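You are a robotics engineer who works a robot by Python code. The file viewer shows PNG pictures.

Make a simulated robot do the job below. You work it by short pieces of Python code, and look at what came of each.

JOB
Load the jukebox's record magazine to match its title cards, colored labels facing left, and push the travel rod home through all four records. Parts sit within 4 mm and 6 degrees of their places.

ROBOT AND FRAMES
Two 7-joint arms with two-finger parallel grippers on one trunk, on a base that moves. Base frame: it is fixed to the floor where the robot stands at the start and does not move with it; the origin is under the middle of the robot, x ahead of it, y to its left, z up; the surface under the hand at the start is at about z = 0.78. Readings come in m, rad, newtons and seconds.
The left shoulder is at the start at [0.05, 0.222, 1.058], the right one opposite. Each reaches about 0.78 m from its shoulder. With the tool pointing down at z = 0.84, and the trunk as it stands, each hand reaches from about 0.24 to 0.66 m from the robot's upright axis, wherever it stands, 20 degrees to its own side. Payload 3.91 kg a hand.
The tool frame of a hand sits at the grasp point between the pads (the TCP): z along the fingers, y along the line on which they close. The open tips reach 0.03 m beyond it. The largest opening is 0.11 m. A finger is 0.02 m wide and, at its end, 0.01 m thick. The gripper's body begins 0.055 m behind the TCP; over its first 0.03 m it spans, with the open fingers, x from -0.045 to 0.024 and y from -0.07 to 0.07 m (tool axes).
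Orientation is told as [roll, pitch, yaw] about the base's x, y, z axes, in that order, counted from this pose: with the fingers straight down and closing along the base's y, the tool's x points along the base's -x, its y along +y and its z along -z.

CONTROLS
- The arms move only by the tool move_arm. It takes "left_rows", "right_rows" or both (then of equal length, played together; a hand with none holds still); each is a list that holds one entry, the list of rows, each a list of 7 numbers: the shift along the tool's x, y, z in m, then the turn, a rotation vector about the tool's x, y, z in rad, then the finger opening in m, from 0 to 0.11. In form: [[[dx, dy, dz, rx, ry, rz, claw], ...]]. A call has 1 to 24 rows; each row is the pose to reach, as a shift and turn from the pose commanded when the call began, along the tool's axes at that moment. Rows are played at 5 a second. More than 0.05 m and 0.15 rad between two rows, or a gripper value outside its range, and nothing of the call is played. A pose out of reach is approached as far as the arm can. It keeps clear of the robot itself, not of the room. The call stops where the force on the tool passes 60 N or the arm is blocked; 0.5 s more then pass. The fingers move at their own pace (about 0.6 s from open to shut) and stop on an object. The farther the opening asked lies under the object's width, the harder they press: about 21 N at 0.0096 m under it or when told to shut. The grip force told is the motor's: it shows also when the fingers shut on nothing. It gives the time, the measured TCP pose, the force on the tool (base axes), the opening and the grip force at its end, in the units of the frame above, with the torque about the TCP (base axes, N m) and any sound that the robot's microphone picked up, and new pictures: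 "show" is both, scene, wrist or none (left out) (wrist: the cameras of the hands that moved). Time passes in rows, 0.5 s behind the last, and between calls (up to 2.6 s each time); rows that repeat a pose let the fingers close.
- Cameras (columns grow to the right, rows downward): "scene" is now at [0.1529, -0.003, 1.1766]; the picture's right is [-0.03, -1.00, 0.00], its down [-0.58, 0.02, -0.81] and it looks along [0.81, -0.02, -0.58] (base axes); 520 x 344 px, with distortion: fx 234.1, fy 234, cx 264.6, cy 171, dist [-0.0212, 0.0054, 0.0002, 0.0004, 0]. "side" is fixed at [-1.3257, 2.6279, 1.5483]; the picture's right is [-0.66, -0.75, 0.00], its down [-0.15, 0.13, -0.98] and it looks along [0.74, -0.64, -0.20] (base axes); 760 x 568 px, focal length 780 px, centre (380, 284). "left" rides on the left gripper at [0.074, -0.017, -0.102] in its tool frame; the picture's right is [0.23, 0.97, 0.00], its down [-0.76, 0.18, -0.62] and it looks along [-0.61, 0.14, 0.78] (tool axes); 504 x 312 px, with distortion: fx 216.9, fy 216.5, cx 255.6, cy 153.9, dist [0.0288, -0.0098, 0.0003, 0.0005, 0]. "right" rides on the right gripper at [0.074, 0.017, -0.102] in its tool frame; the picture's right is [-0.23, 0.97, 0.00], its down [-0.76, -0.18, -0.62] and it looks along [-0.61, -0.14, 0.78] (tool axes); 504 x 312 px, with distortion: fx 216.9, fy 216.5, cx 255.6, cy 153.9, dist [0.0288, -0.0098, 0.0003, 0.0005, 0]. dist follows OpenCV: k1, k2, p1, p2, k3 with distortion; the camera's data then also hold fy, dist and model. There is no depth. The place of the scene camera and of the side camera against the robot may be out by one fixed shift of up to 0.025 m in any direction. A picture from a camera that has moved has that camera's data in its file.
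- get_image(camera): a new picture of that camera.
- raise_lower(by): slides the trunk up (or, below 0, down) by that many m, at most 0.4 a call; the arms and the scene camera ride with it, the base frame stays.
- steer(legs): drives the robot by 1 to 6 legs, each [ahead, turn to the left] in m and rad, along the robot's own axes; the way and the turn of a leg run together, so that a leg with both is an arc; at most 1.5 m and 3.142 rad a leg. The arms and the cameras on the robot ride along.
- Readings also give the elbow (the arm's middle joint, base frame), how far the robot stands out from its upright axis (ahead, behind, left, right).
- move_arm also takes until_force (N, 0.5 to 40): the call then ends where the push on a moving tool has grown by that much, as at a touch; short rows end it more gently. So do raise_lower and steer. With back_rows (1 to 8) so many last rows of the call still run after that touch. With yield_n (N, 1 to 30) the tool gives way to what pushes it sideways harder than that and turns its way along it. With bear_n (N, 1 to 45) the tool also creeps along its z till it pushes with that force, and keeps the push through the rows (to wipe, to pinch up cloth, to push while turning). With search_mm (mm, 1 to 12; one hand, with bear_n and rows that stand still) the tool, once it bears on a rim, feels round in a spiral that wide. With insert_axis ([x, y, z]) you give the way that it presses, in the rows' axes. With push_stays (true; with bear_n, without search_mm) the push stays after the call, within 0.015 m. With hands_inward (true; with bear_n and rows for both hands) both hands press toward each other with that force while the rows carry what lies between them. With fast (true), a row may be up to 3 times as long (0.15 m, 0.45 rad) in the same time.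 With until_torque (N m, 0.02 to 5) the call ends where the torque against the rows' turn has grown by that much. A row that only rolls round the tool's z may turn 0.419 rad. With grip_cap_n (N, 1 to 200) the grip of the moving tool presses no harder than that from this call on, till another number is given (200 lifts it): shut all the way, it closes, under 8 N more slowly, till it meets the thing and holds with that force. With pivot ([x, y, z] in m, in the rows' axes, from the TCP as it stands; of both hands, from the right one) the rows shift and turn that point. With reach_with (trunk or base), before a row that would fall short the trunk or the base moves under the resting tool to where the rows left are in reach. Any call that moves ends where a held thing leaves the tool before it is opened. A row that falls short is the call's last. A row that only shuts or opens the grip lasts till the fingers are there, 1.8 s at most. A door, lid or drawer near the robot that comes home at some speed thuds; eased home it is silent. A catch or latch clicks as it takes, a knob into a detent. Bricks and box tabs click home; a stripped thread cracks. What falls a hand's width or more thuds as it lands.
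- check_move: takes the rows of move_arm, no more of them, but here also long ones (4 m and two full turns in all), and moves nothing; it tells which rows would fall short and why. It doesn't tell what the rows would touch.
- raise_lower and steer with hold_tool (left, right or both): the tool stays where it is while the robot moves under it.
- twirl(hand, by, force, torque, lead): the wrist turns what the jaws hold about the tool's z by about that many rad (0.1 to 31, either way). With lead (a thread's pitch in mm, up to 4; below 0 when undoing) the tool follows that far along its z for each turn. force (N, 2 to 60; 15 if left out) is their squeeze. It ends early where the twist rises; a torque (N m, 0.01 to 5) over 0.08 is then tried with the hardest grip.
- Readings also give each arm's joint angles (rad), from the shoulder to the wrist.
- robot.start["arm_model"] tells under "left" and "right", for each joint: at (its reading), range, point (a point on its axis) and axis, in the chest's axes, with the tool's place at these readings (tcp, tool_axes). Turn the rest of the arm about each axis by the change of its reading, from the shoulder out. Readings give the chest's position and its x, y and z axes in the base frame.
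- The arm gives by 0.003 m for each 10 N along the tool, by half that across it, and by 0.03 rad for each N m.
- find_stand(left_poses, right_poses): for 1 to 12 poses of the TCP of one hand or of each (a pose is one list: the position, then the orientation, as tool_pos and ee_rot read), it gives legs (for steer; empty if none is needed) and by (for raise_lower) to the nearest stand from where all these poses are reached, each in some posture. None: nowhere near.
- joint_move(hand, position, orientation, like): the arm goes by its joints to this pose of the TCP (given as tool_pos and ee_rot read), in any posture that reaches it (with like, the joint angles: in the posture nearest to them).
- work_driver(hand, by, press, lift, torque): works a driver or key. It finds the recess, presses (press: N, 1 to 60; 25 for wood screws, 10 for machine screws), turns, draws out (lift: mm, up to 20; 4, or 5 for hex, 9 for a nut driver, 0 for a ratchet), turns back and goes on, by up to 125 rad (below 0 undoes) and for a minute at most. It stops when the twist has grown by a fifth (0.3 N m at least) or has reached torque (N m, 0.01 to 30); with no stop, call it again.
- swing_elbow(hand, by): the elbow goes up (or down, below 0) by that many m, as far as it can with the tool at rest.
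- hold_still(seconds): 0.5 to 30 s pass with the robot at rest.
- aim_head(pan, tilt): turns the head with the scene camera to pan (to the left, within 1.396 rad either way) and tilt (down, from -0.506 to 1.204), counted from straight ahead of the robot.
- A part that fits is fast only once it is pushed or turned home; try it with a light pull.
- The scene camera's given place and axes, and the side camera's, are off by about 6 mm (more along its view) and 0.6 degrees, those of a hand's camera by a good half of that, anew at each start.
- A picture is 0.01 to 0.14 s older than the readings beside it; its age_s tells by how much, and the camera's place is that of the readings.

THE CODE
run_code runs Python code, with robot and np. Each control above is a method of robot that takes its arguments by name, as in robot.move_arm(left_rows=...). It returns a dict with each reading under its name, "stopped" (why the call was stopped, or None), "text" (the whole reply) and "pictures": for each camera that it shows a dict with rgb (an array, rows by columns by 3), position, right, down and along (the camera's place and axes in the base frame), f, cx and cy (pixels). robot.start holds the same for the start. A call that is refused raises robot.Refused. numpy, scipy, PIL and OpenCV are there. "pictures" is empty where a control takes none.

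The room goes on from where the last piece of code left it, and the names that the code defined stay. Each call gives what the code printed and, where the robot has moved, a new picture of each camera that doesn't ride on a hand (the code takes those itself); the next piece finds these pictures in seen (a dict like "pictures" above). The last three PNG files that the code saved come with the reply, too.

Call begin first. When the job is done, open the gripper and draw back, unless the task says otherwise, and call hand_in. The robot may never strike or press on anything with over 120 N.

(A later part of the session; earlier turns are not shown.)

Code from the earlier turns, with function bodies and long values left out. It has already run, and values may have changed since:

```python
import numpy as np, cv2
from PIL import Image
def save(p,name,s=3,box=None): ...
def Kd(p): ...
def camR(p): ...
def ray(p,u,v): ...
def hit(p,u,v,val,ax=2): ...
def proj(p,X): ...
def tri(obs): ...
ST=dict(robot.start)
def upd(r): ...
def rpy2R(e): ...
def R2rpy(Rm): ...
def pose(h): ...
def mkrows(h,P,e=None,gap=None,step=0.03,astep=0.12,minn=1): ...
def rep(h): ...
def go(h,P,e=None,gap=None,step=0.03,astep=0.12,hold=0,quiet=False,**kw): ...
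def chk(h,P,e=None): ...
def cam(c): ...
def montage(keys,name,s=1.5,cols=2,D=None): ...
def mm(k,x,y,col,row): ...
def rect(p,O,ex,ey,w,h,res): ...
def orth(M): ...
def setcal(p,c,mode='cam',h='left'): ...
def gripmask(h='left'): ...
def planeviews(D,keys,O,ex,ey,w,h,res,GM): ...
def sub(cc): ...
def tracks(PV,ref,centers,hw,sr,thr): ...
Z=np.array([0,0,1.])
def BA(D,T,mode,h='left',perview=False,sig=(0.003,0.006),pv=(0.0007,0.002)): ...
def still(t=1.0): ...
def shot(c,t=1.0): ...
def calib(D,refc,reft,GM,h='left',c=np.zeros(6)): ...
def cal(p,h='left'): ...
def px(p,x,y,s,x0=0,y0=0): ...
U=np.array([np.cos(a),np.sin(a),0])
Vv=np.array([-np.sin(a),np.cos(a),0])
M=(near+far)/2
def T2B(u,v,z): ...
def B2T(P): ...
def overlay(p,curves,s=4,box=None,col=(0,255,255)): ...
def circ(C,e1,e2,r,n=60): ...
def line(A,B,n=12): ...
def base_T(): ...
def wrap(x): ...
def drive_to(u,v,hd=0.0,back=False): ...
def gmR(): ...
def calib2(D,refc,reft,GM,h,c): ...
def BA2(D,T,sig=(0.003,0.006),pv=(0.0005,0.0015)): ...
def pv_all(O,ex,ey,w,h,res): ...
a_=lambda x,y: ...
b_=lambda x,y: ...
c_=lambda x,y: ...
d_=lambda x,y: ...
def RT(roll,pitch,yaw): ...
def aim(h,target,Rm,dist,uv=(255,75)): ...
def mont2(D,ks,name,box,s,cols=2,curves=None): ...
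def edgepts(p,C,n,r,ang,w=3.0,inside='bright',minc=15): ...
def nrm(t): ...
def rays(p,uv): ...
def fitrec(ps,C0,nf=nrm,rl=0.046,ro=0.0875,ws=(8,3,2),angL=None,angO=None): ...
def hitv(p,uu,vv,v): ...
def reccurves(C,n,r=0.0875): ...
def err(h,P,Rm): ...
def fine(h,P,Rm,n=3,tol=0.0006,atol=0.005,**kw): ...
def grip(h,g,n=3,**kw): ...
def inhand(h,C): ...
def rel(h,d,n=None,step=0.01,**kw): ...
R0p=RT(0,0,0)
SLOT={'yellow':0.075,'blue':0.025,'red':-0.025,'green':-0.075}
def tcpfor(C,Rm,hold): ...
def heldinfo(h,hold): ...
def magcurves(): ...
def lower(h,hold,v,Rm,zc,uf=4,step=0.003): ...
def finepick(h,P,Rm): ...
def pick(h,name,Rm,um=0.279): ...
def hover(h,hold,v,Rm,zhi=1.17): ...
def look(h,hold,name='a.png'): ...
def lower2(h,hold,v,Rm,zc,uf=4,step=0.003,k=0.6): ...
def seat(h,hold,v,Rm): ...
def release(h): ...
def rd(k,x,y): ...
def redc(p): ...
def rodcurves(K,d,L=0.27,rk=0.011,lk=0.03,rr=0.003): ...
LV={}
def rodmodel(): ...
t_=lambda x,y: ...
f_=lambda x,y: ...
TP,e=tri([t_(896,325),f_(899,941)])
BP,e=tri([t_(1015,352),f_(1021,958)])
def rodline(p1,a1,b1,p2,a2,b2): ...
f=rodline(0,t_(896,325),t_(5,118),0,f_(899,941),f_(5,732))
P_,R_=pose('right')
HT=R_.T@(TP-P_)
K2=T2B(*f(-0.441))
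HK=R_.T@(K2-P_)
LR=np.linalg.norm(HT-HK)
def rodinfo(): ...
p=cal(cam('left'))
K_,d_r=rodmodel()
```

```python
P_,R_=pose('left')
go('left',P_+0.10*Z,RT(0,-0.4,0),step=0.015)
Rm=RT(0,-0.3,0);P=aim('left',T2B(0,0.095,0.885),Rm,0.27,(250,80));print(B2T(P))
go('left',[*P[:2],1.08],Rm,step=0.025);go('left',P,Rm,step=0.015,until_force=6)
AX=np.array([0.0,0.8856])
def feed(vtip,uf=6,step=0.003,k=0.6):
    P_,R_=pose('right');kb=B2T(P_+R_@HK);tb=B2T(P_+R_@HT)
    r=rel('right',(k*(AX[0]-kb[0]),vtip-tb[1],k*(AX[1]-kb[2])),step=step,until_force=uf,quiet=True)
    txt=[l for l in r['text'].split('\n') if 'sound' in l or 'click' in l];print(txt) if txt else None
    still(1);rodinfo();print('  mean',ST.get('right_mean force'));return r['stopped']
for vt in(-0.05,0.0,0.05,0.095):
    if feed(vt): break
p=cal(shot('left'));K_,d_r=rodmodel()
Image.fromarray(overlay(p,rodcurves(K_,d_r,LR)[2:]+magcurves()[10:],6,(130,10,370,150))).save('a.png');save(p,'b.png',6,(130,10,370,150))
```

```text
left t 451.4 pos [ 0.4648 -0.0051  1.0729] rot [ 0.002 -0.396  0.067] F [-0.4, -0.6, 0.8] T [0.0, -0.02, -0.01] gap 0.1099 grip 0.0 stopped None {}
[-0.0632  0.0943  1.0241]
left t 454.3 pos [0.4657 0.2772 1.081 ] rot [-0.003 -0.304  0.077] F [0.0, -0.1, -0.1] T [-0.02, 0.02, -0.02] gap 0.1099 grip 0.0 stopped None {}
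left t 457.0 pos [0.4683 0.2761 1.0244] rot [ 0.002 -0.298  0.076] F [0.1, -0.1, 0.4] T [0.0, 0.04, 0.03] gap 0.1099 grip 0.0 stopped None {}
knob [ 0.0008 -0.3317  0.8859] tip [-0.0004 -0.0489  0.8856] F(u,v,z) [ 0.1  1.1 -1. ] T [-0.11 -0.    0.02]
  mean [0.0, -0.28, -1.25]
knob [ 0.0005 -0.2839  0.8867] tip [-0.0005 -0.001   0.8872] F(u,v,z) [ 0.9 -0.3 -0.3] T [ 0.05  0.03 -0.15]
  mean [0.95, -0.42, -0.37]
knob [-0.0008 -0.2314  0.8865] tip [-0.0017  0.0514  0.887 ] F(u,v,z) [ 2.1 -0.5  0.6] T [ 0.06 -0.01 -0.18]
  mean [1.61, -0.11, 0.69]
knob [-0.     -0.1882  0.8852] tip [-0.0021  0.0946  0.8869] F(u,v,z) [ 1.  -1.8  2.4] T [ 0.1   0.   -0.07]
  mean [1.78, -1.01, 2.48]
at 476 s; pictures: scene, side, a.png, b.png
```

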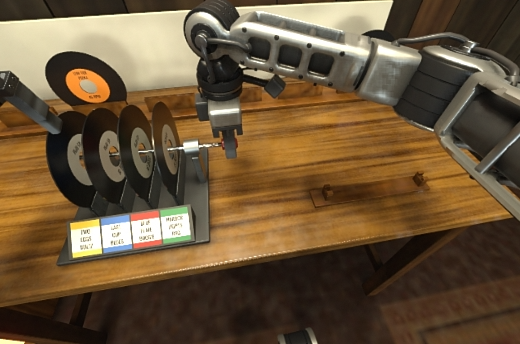

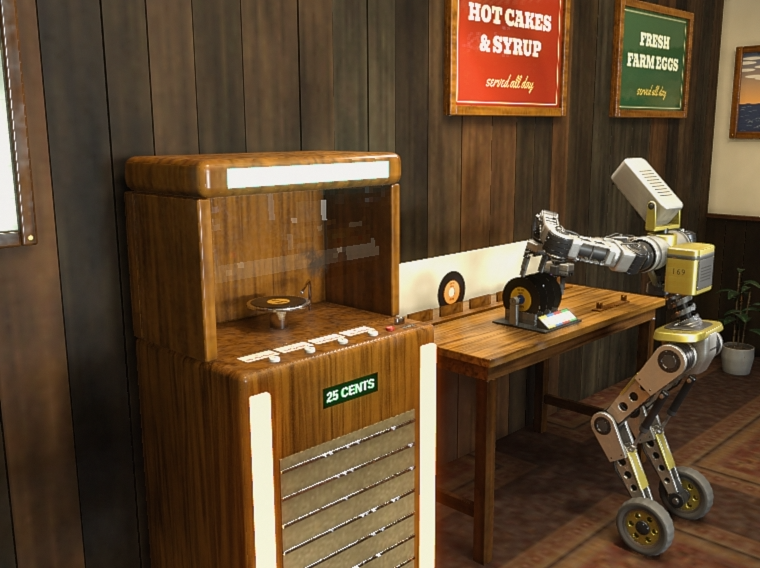

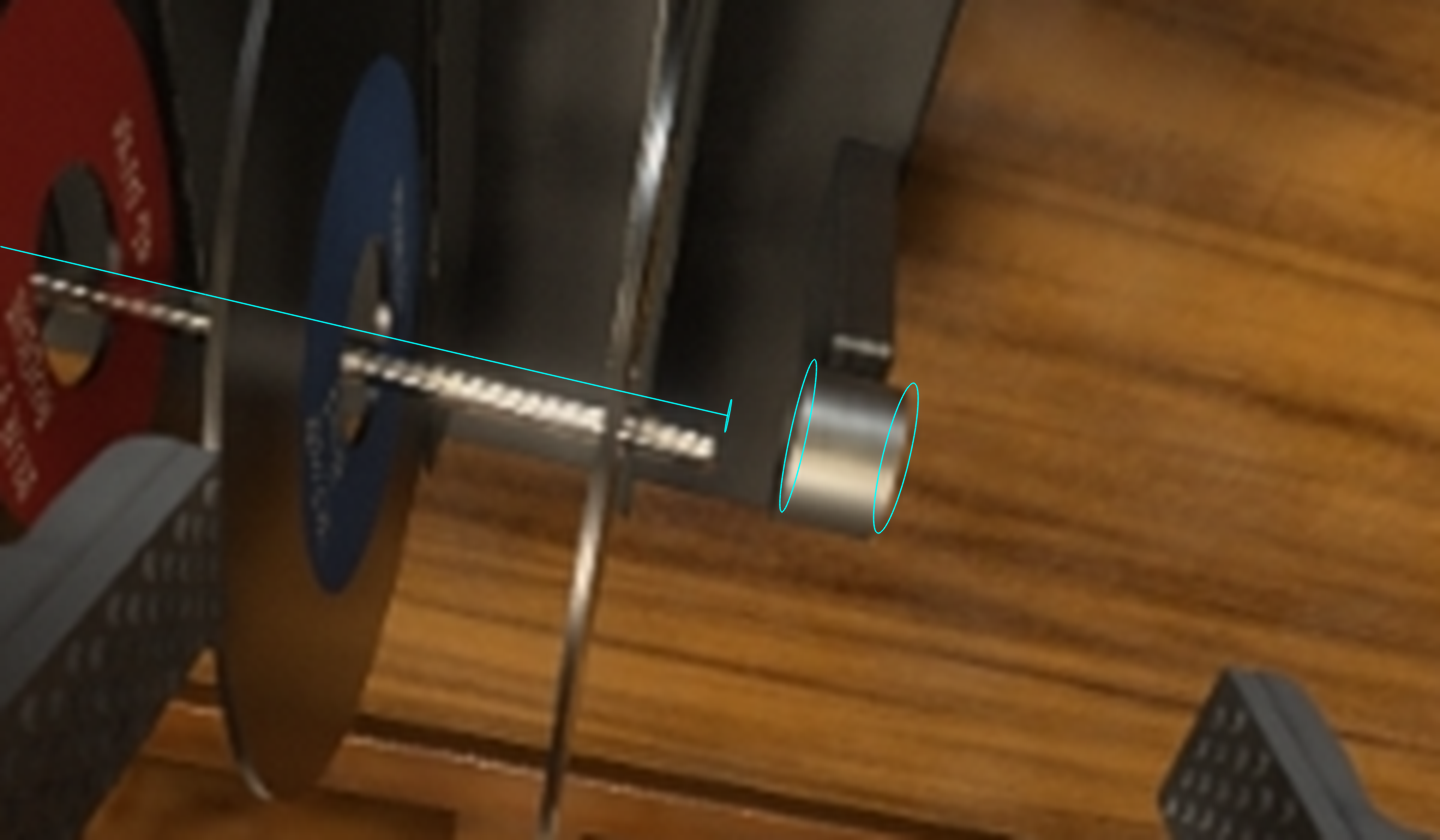

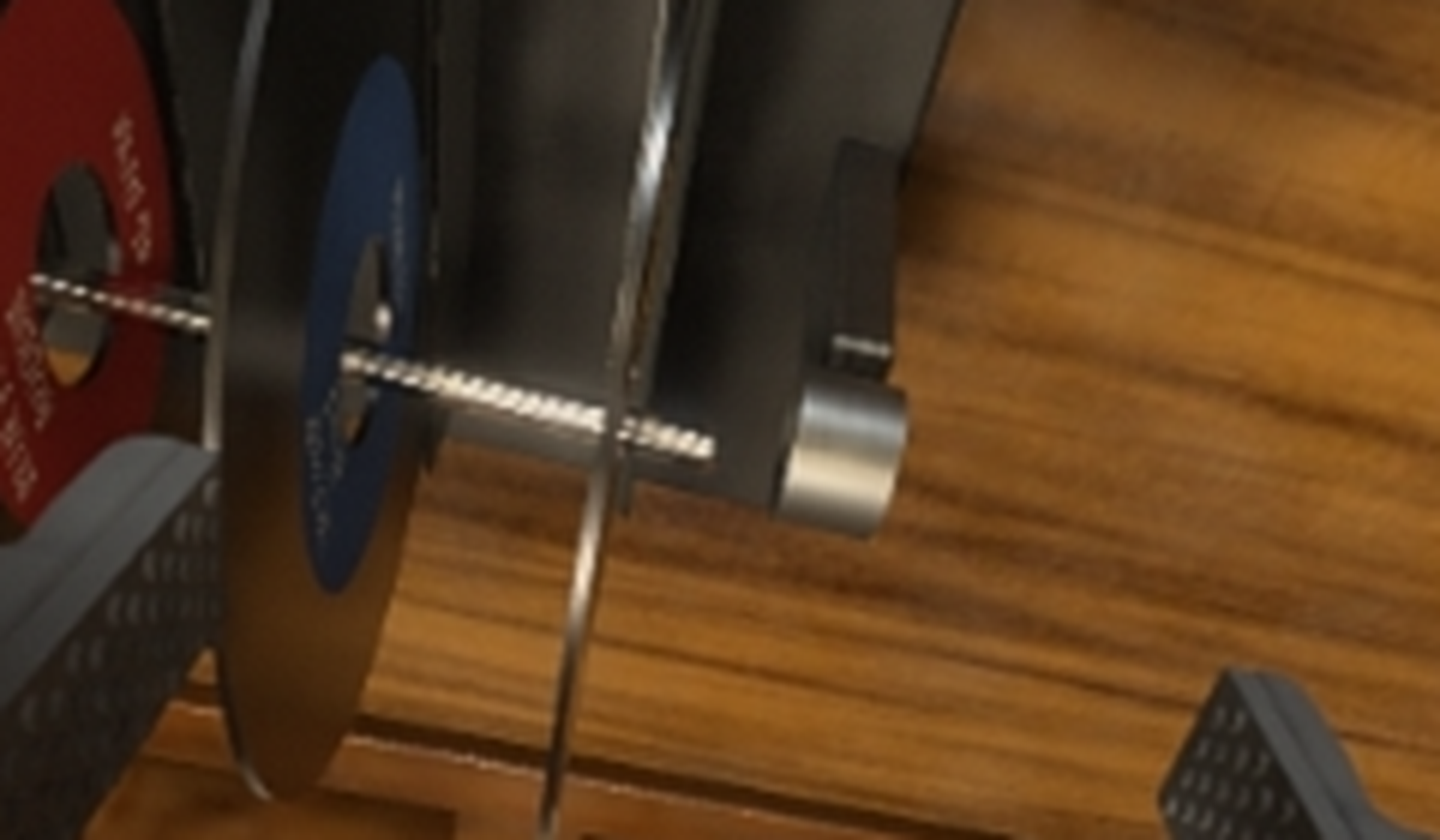

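```python
AX=np.array([0.0010,0.8863])
st=feed(0.118,uf=6,step=0.0015,k=0.8);print(st)
if not st: st=feed(0.130,uf=6,step=0.001,k=0.6);print(st)
p=cal(shot('left'));save(p,'a.png',6,(130,10,370,150))
p=cal(cam('right'),'right');save(p,'b.png',6,(130,60,370,200))
save(cam('scene'),'c.png',8,(140,100,300,200))
```

```text
knob [-0.     -0.1661  0.886 ] tip [-0.0021  0.1167  0.8851] F(u,v,z) [ 1.1 -3.2  4.2] T [-0.11 -0.04 -0.08]
  mean [1.62, -3.02, 3.52]
None
knob [ 0.0012 -0.1506  0.8881] tip [-0.002   0.1323  0.8878] F(u,v,z) [-0.8 -0.8  2.3] T [-0.04  0.   -0.06]
  mean [0.22, -0.88, 2.63]
None
at 486 s; pictures: scene, side, a.png, b.png, c.png
```

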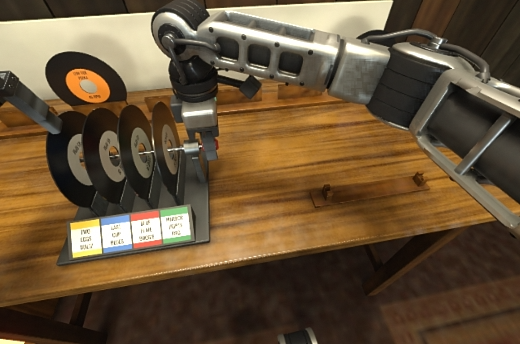

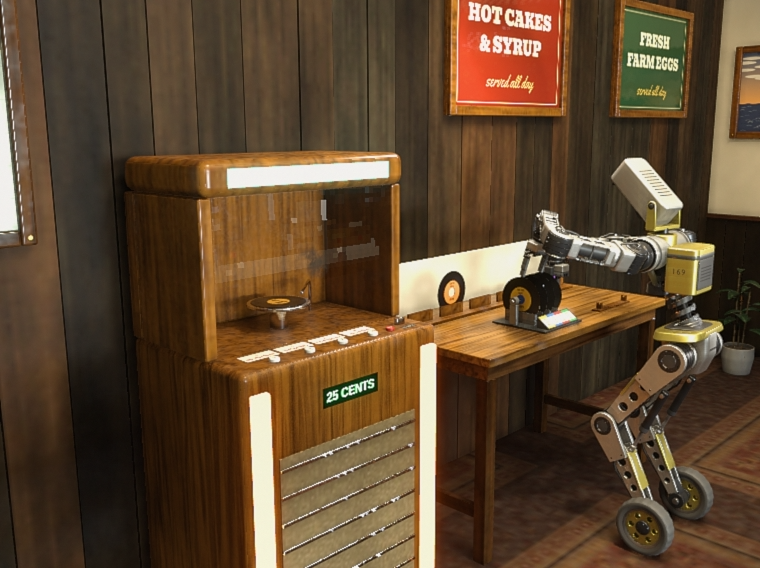

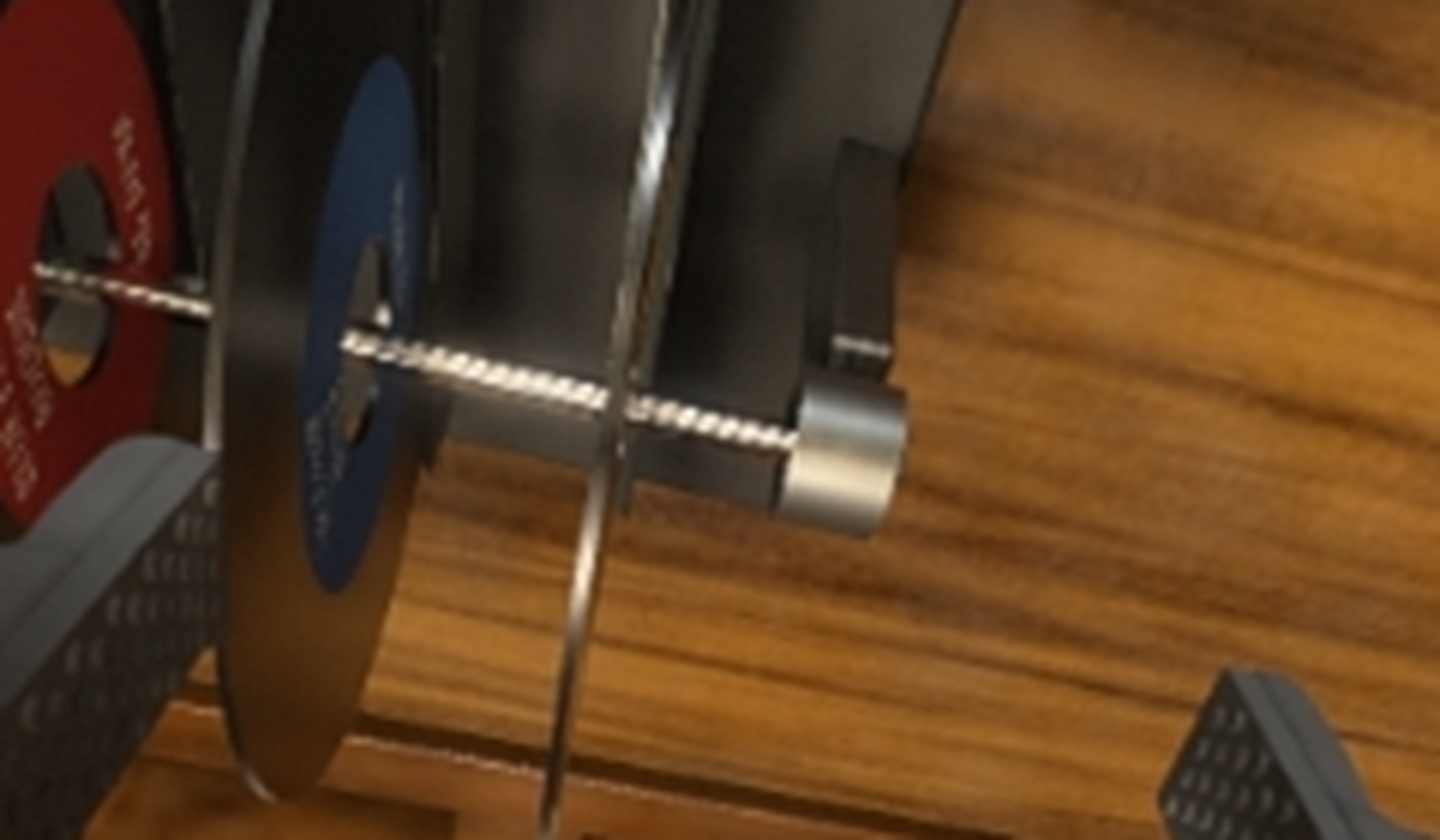

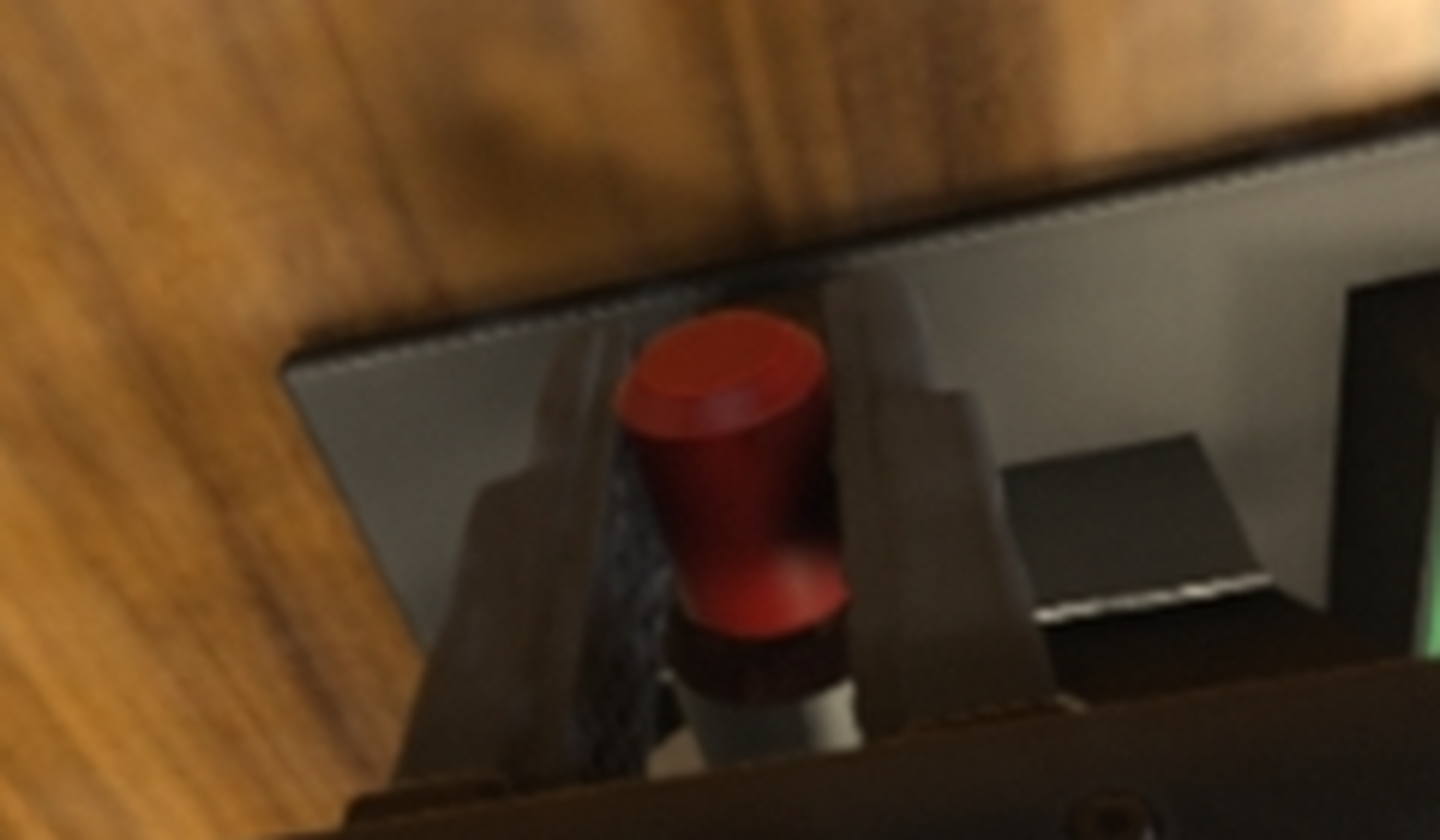

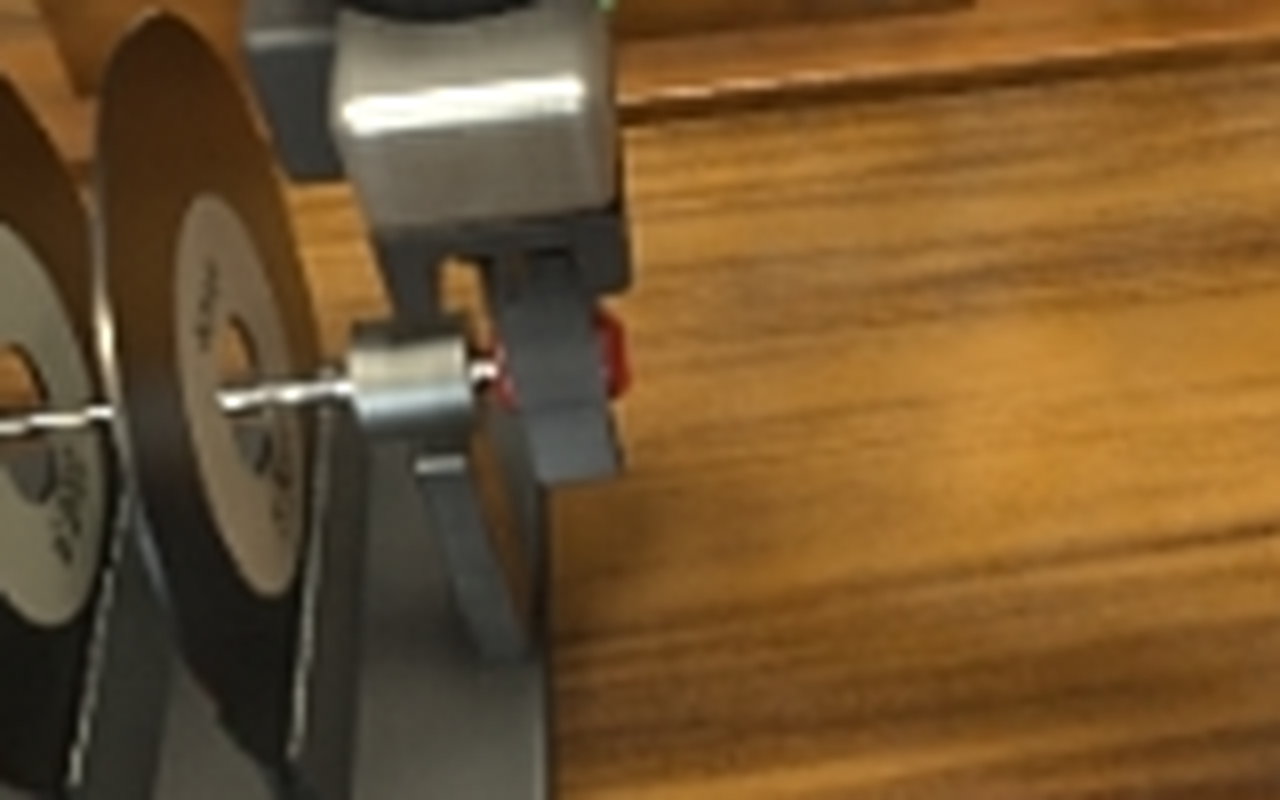

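```python
r=rel('right',(0,0.012,0.0003),step=0.0007,until_force=8)
print(r['text'][:400]);print([k for k in r if k not in robot.start])
still(1);rodinfo();print(ST.get('right_mean force'))
p=cal(cam('left'));save(p,'a.png',6,(130,10,370,150))
p=cal(cam('right'),'right');save(p,'b.png',6,(130,60,370,200))
save(cam('scene'),'c.png',8,(140,100,300,200))
```

```text
right t 489.8 pos [0.5475 0.0425 0.8942] rot [0.001 0.001 1.648] F [-2.9, -4.2, 2.4] T [0.06, 0.02, -0.05] gap 0.0211 grip 21.0 stopped stopped in row 17 (right hand): the force on the tool changed by as much as was asked; the commanded pose now lies on the row's line, as far along as the tool got {}
clock: 489.8
left_tool_pos: [0.4679, 0.2761, 1.0248]
left_ee_rot: [0.002, -0.298, 0.076]
left_ft_force: [0.6, 0.4, -0.7]
left_wrist_torque: [-0.01, -0.04, -0.02]
left_finger_gap: 0.1099
left_grip_force: 0.0
left_joint angles: [2.054, 1.117, -1.724, 2.073, 1.651, -1.543, 0.937]
left_elbow: [0.2165, 0.4794, 1.1612]
right_tool_pos: [0.5475, 0.0425, 0.8942]
right_ee_rot: [0.001, 0.001, 1.648]
right_ft
["right joints allow a turn about the tool's z of", 'stops so far', 'stopped in row 17 (right hand)']
knob [ 0.0006 -0.1459  0.8871] tip [-0.002   0.137   0.8857] F(u,v,z) [-2.2 -3.5  3.5] T [ 0.03  0.06 -0.02]
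[-2.4, -3.94, 2.85]
at 491 s; pictures: scene, side, a.png, b.png, c.png
```

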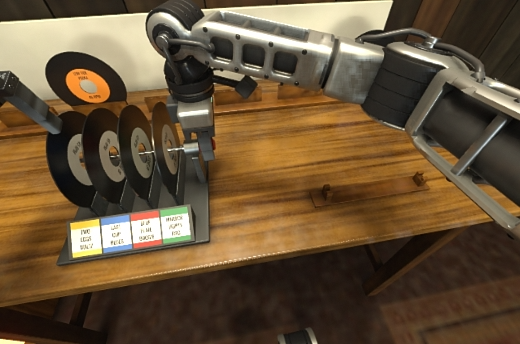

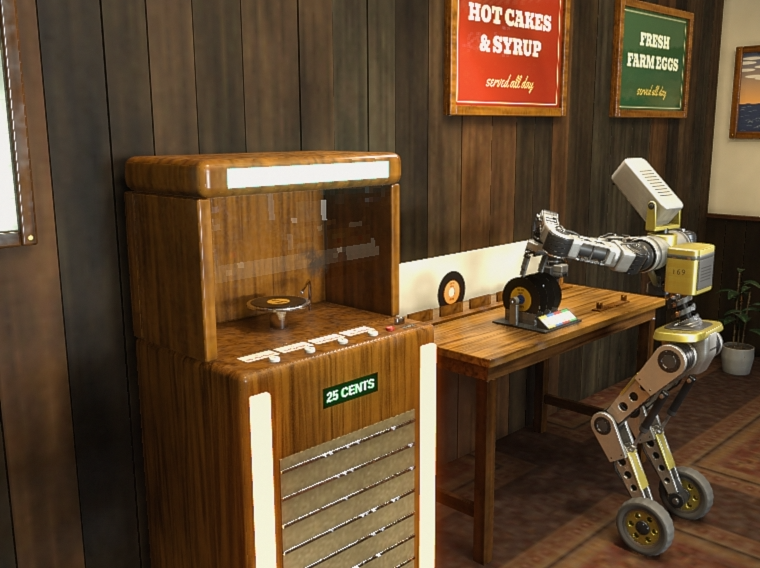

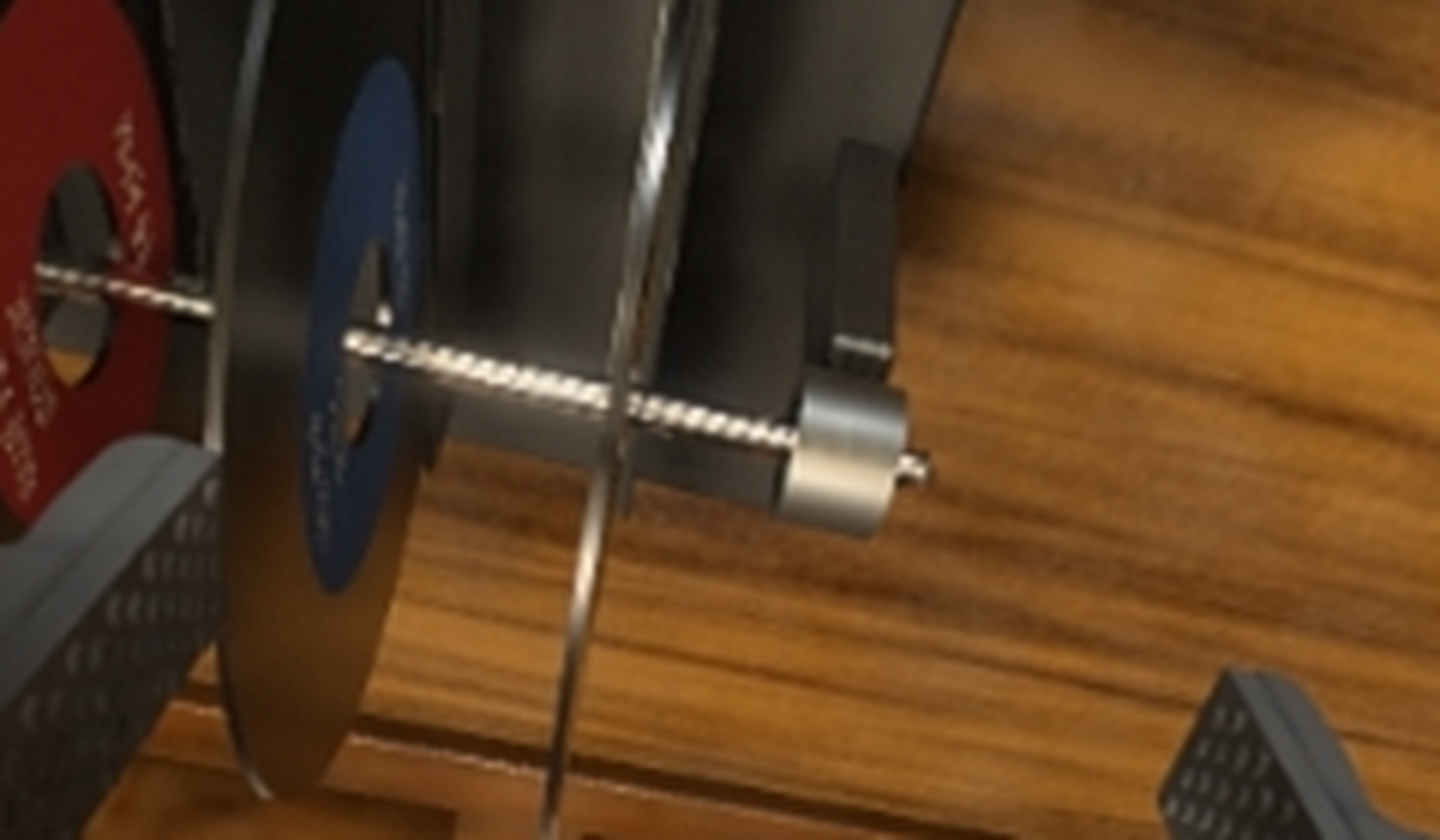

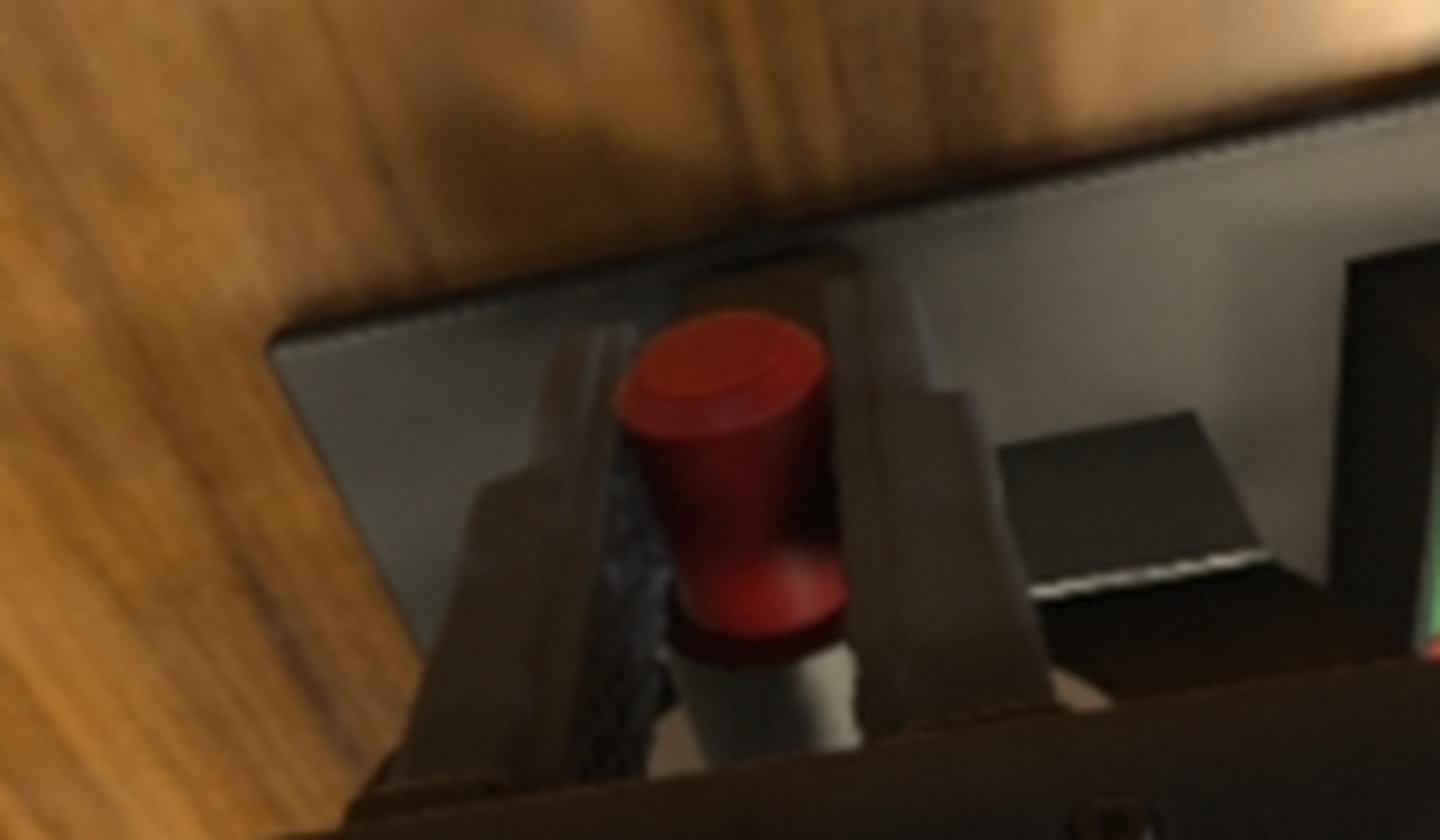

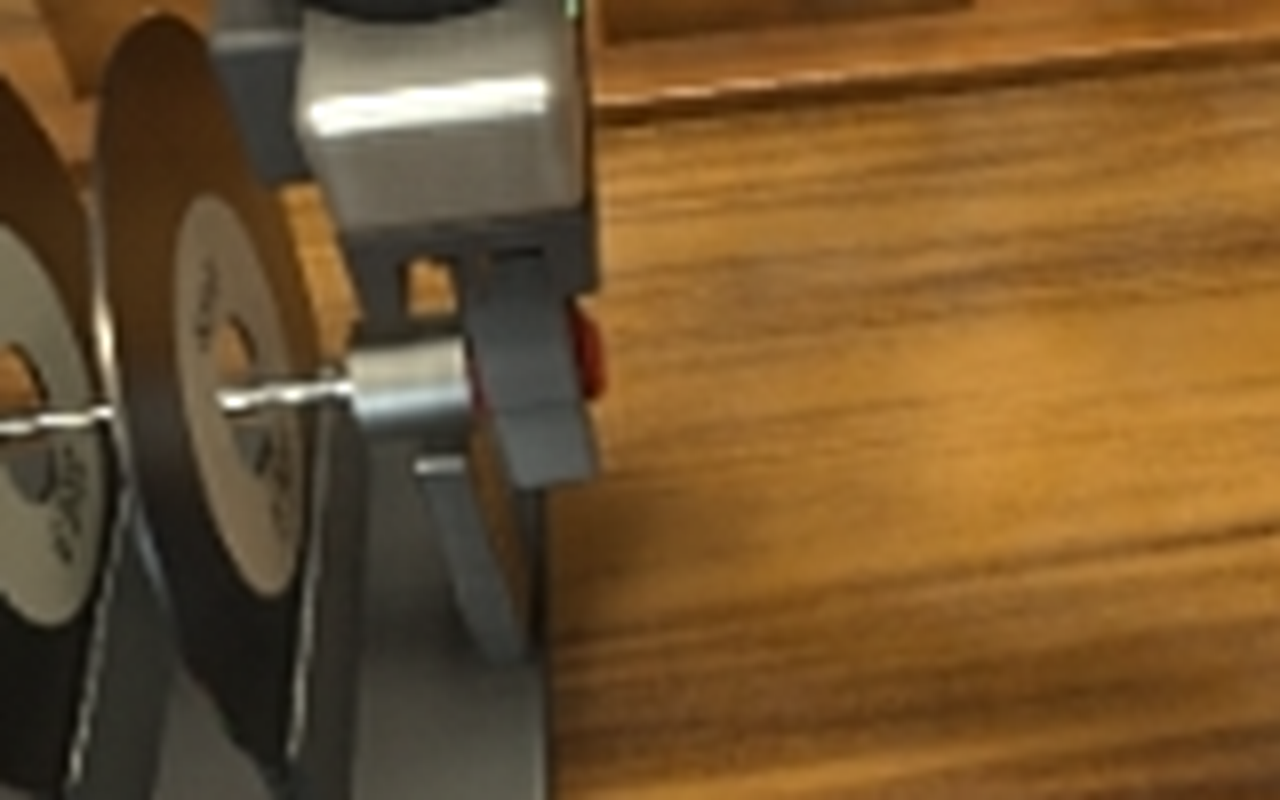

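```python
grip('right',0.028,3);grip('right',0.045,3)
rel('right',(0,-0.015,0.0),step=0.005)
rel('right',(0,-0.02,0.13),step=0.015)
p=cal(shot('left'));save(p,'c.png',6,(130,10,370,150))
go('left',T2B(-0.10,0.22,1.12),R0p)
go('right',T2B(-0.03,-0.165,1.02),RT(0,0,np.pi),gap=0.11)
go('right',T2B(-0.02,-0.15,1.01),RT(0,0,np.pi+0.0))
p=cal(shot('right'),'right');print(B2T(p['position']))
q=proj(p,T2B(0,-0.131,0.8856))[0].astype(int);print(q)
box=(max(0,q[0]-60),max(0,q[1]-35),max(0,q[0]-60)+120,max(0,q[1]-35)+70)
save(p,'a.png',10,box);save(p,'b.png',3)
```

```text
right t 492.1 pos [0.5473 0.0425 0.8942] rot [0.    0.001 1.648] F [0.2, 0.0, -0.3] T [-0.04, 0.02, -0.01] gap 0.0281 grip 0.1 stopped None {}
right t 493.1 pos [0.5473 0.0424 0.8943] rot [0.    0.001 1.648] F [-0.2, 0.7, 0.3] T [0.01, 0.02, -0.03] gap 0.045 grip 0.2 stopped None {}
right t 494.0 pos [0.5484 0.0272 0.8941] rot [0.    0.    1.647] F [-0.2, 0.0, -0.1] T [0.0, -0.02, -0.01] gap 0.045 grip 0.1 stopped None {}
right t 496.2 pos [0.5489 0.0099 1.0241] rot [-0.001 -0.001  1.648] F [0.8, -0.2, 0.0] T [0.01, 0.0, -0.03] gap 0.045 grip 0.1 stopped None {}
left t 498.9 pos [0.4211 0.4009 1.1211] rot [-0.006  0.003  0.072] F [0.4, -1.1, -0.7] T [-0.01, 0.07, 0.02] gap 0.1099 grip 0.0 stopped None {}
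right t 502.0 pos [0.5197 0.019  1.0201] rot [-0.001  0.001 -3.068] F [-0.1, 0.6, 0.9] T [0.0, 0.02, -0.01] gap 0.1096 grip 0.1 stopped None {}
right t 502.6 pos [0.5276 0.0367 1.0116] rot [-0.001  0.001 -3.069] F [-0.5, -0.5, 0.1] T [0.01, -0.01, -0.01] gap 0.1096 grip 0.1 stopped None {}
[ 0.0566 -0.1699  1.1194]
[232  61]
at 504 s; pictures: scene, side, c.png, a.png, b.png
```

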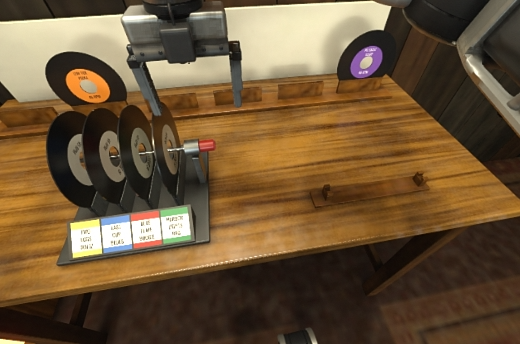

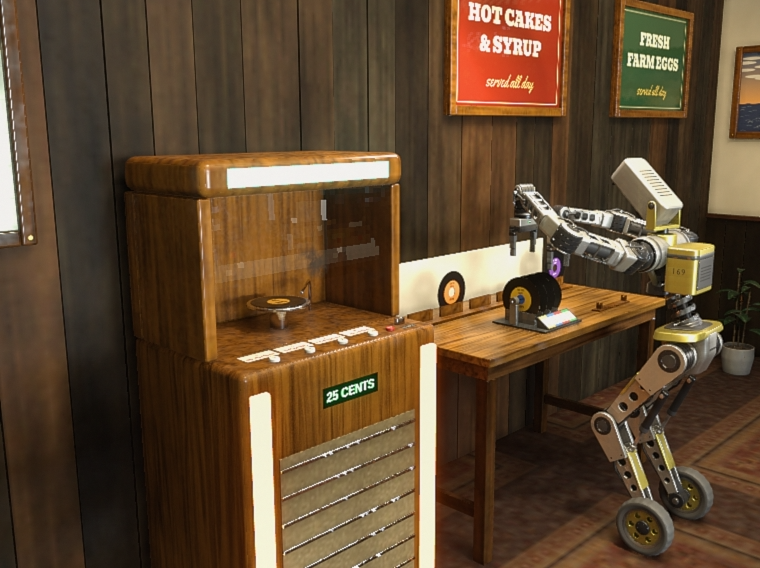

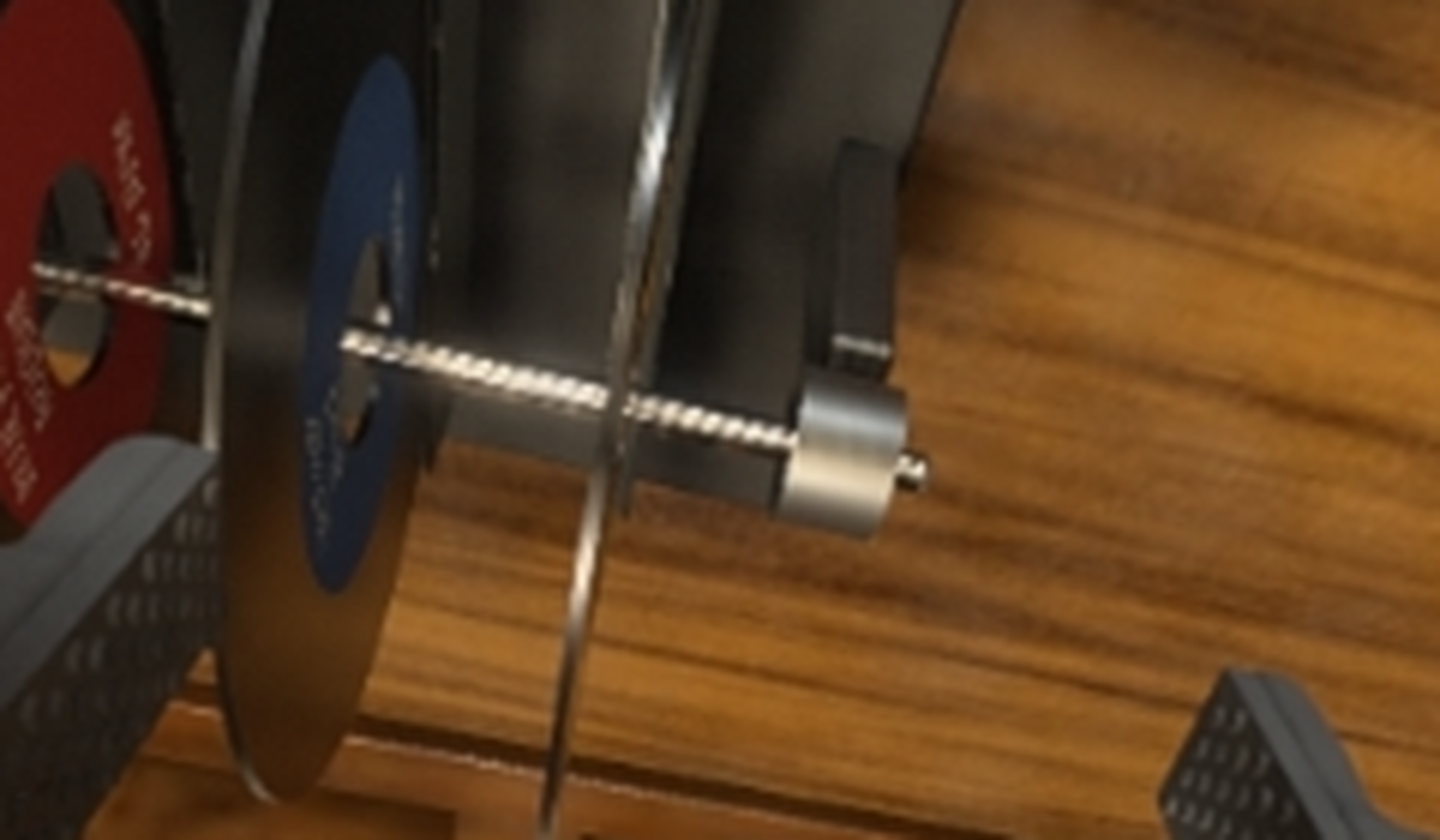

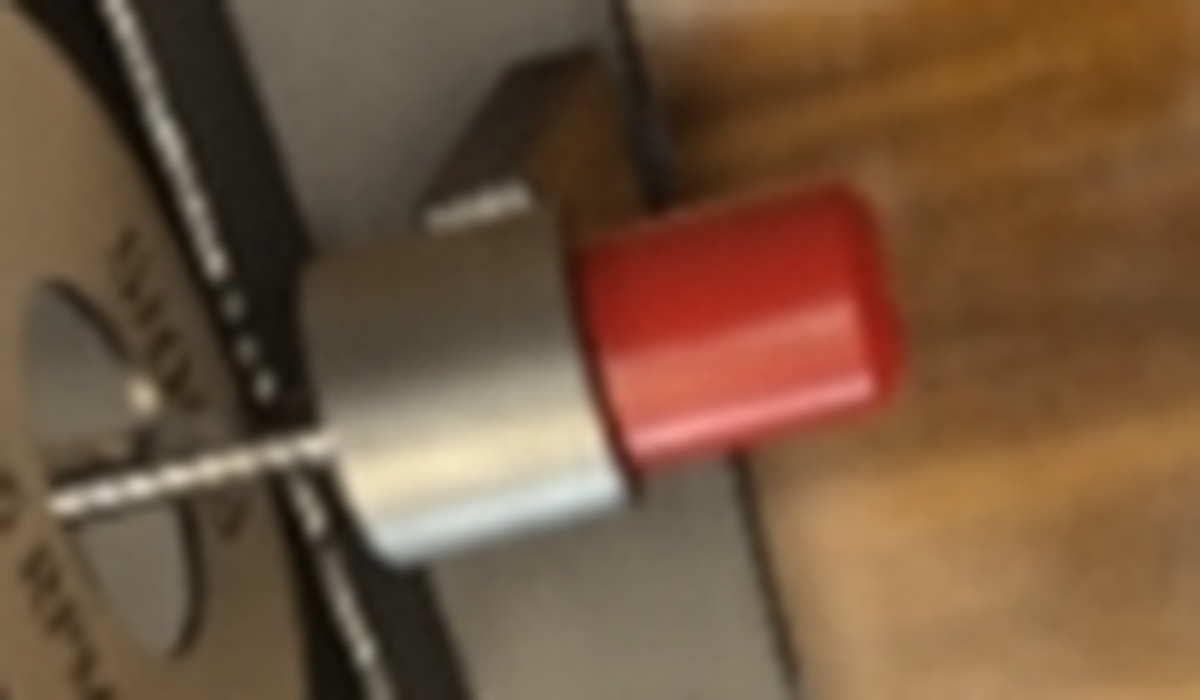

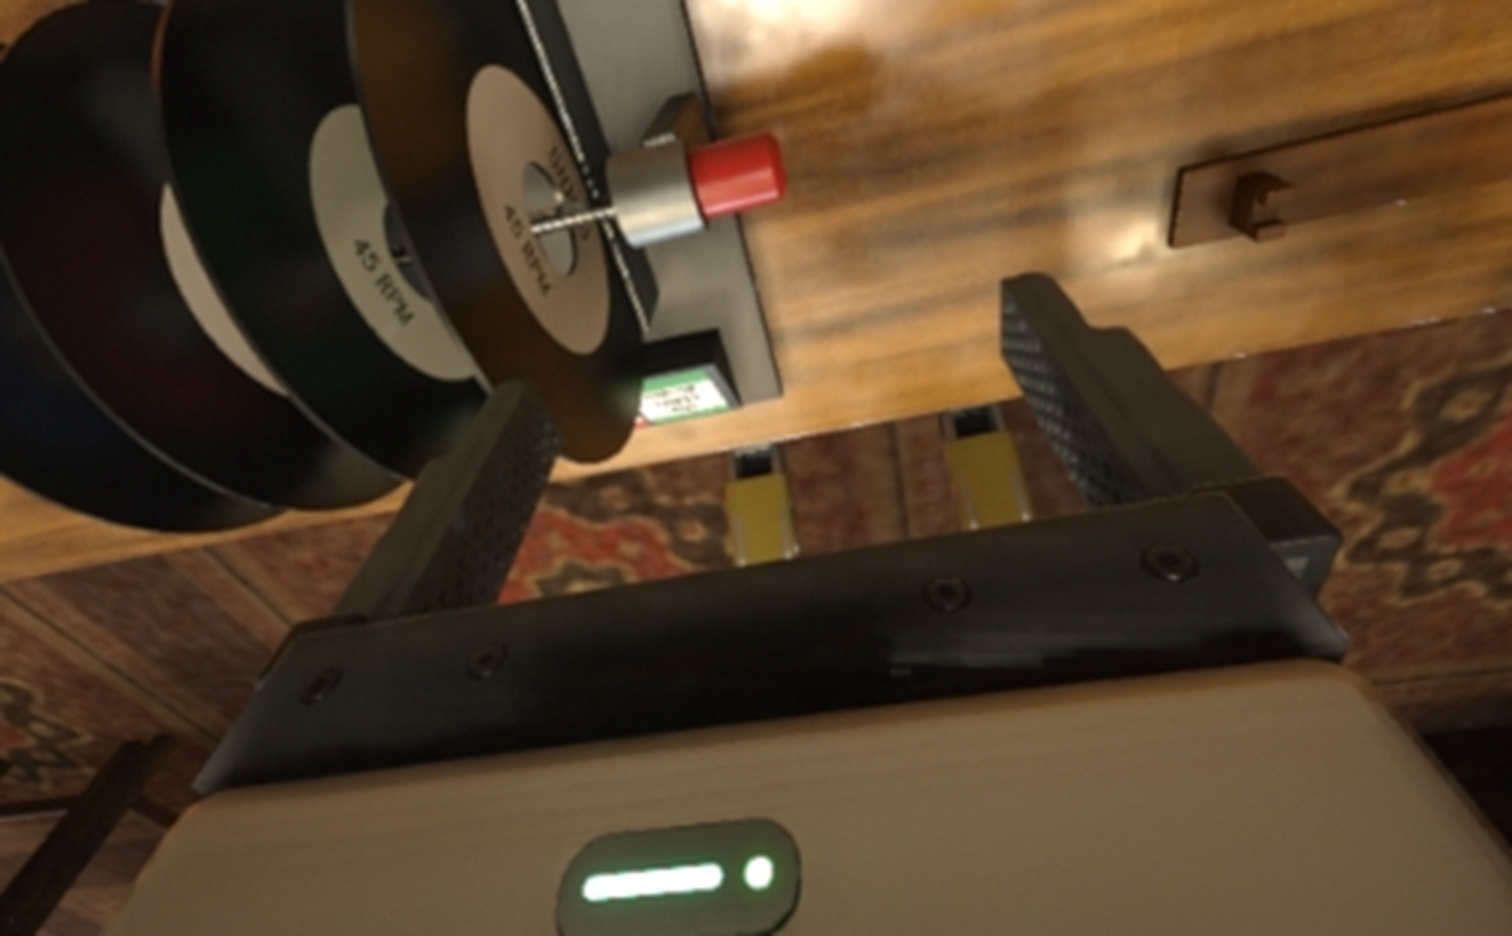

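```python
rel('right',(0,-0.06,0.06),step=0.02)
go('right',T2B(-0.12,-0.40,1.08),RT(0,0,-np.pi/2))
FV={}
for k,(e,tg,dist) in {'a':((0,-0.55,-0.35),(0,0.0,0.89),0.36),'b':((0,-0.5,0.0),(0,0.0,0.89),0.33)}.items():
    Rm=RT(*e);P=aim('left',T2B(*tg),Rm,dist,(255,75));c=chk('left',P,Rm);print(B2T(P),c)
    if 'every' in c and P[2]>1.03:
        go('left',P,Rm,quiet=True);FV[k]=cal(shot('left'))
cs=[circ(T2B(0,v,0.886),U,Z,0.0875) for v in SLOT.values()]
mont2(FV,list(FV),'a.png',(130,0,390,170),4.5,1,cs)
mont2(FV,list(FV),'b.png',(130,0,390,170),4.5,1)
```

```text
right t 505.0 pos [ 0.5311 -0.0222  1.0704] rot [-0.003  0.002 -3.069] F [0.3, -0.2, -0.5] T [-0.01, 0.0, -0.02] gap 0.1096 grip 0.0 stopped None {}
right t 508.3 pos [ 0.4472 -0.2184  1.0813] rot [ 0.     0.001 -1.5  ] F [-0.4, 0.9, 0.0] T [0.01, 0.0, 0.0] gap 0.1096 grip 0.0 stopped None {}
[-0.154  0.044  1.072] every row is in reach
[-0.1286 -0.0094  1.0594] every row is in reach
at 513 s; pictures: scene, side, a.png, b.png
```

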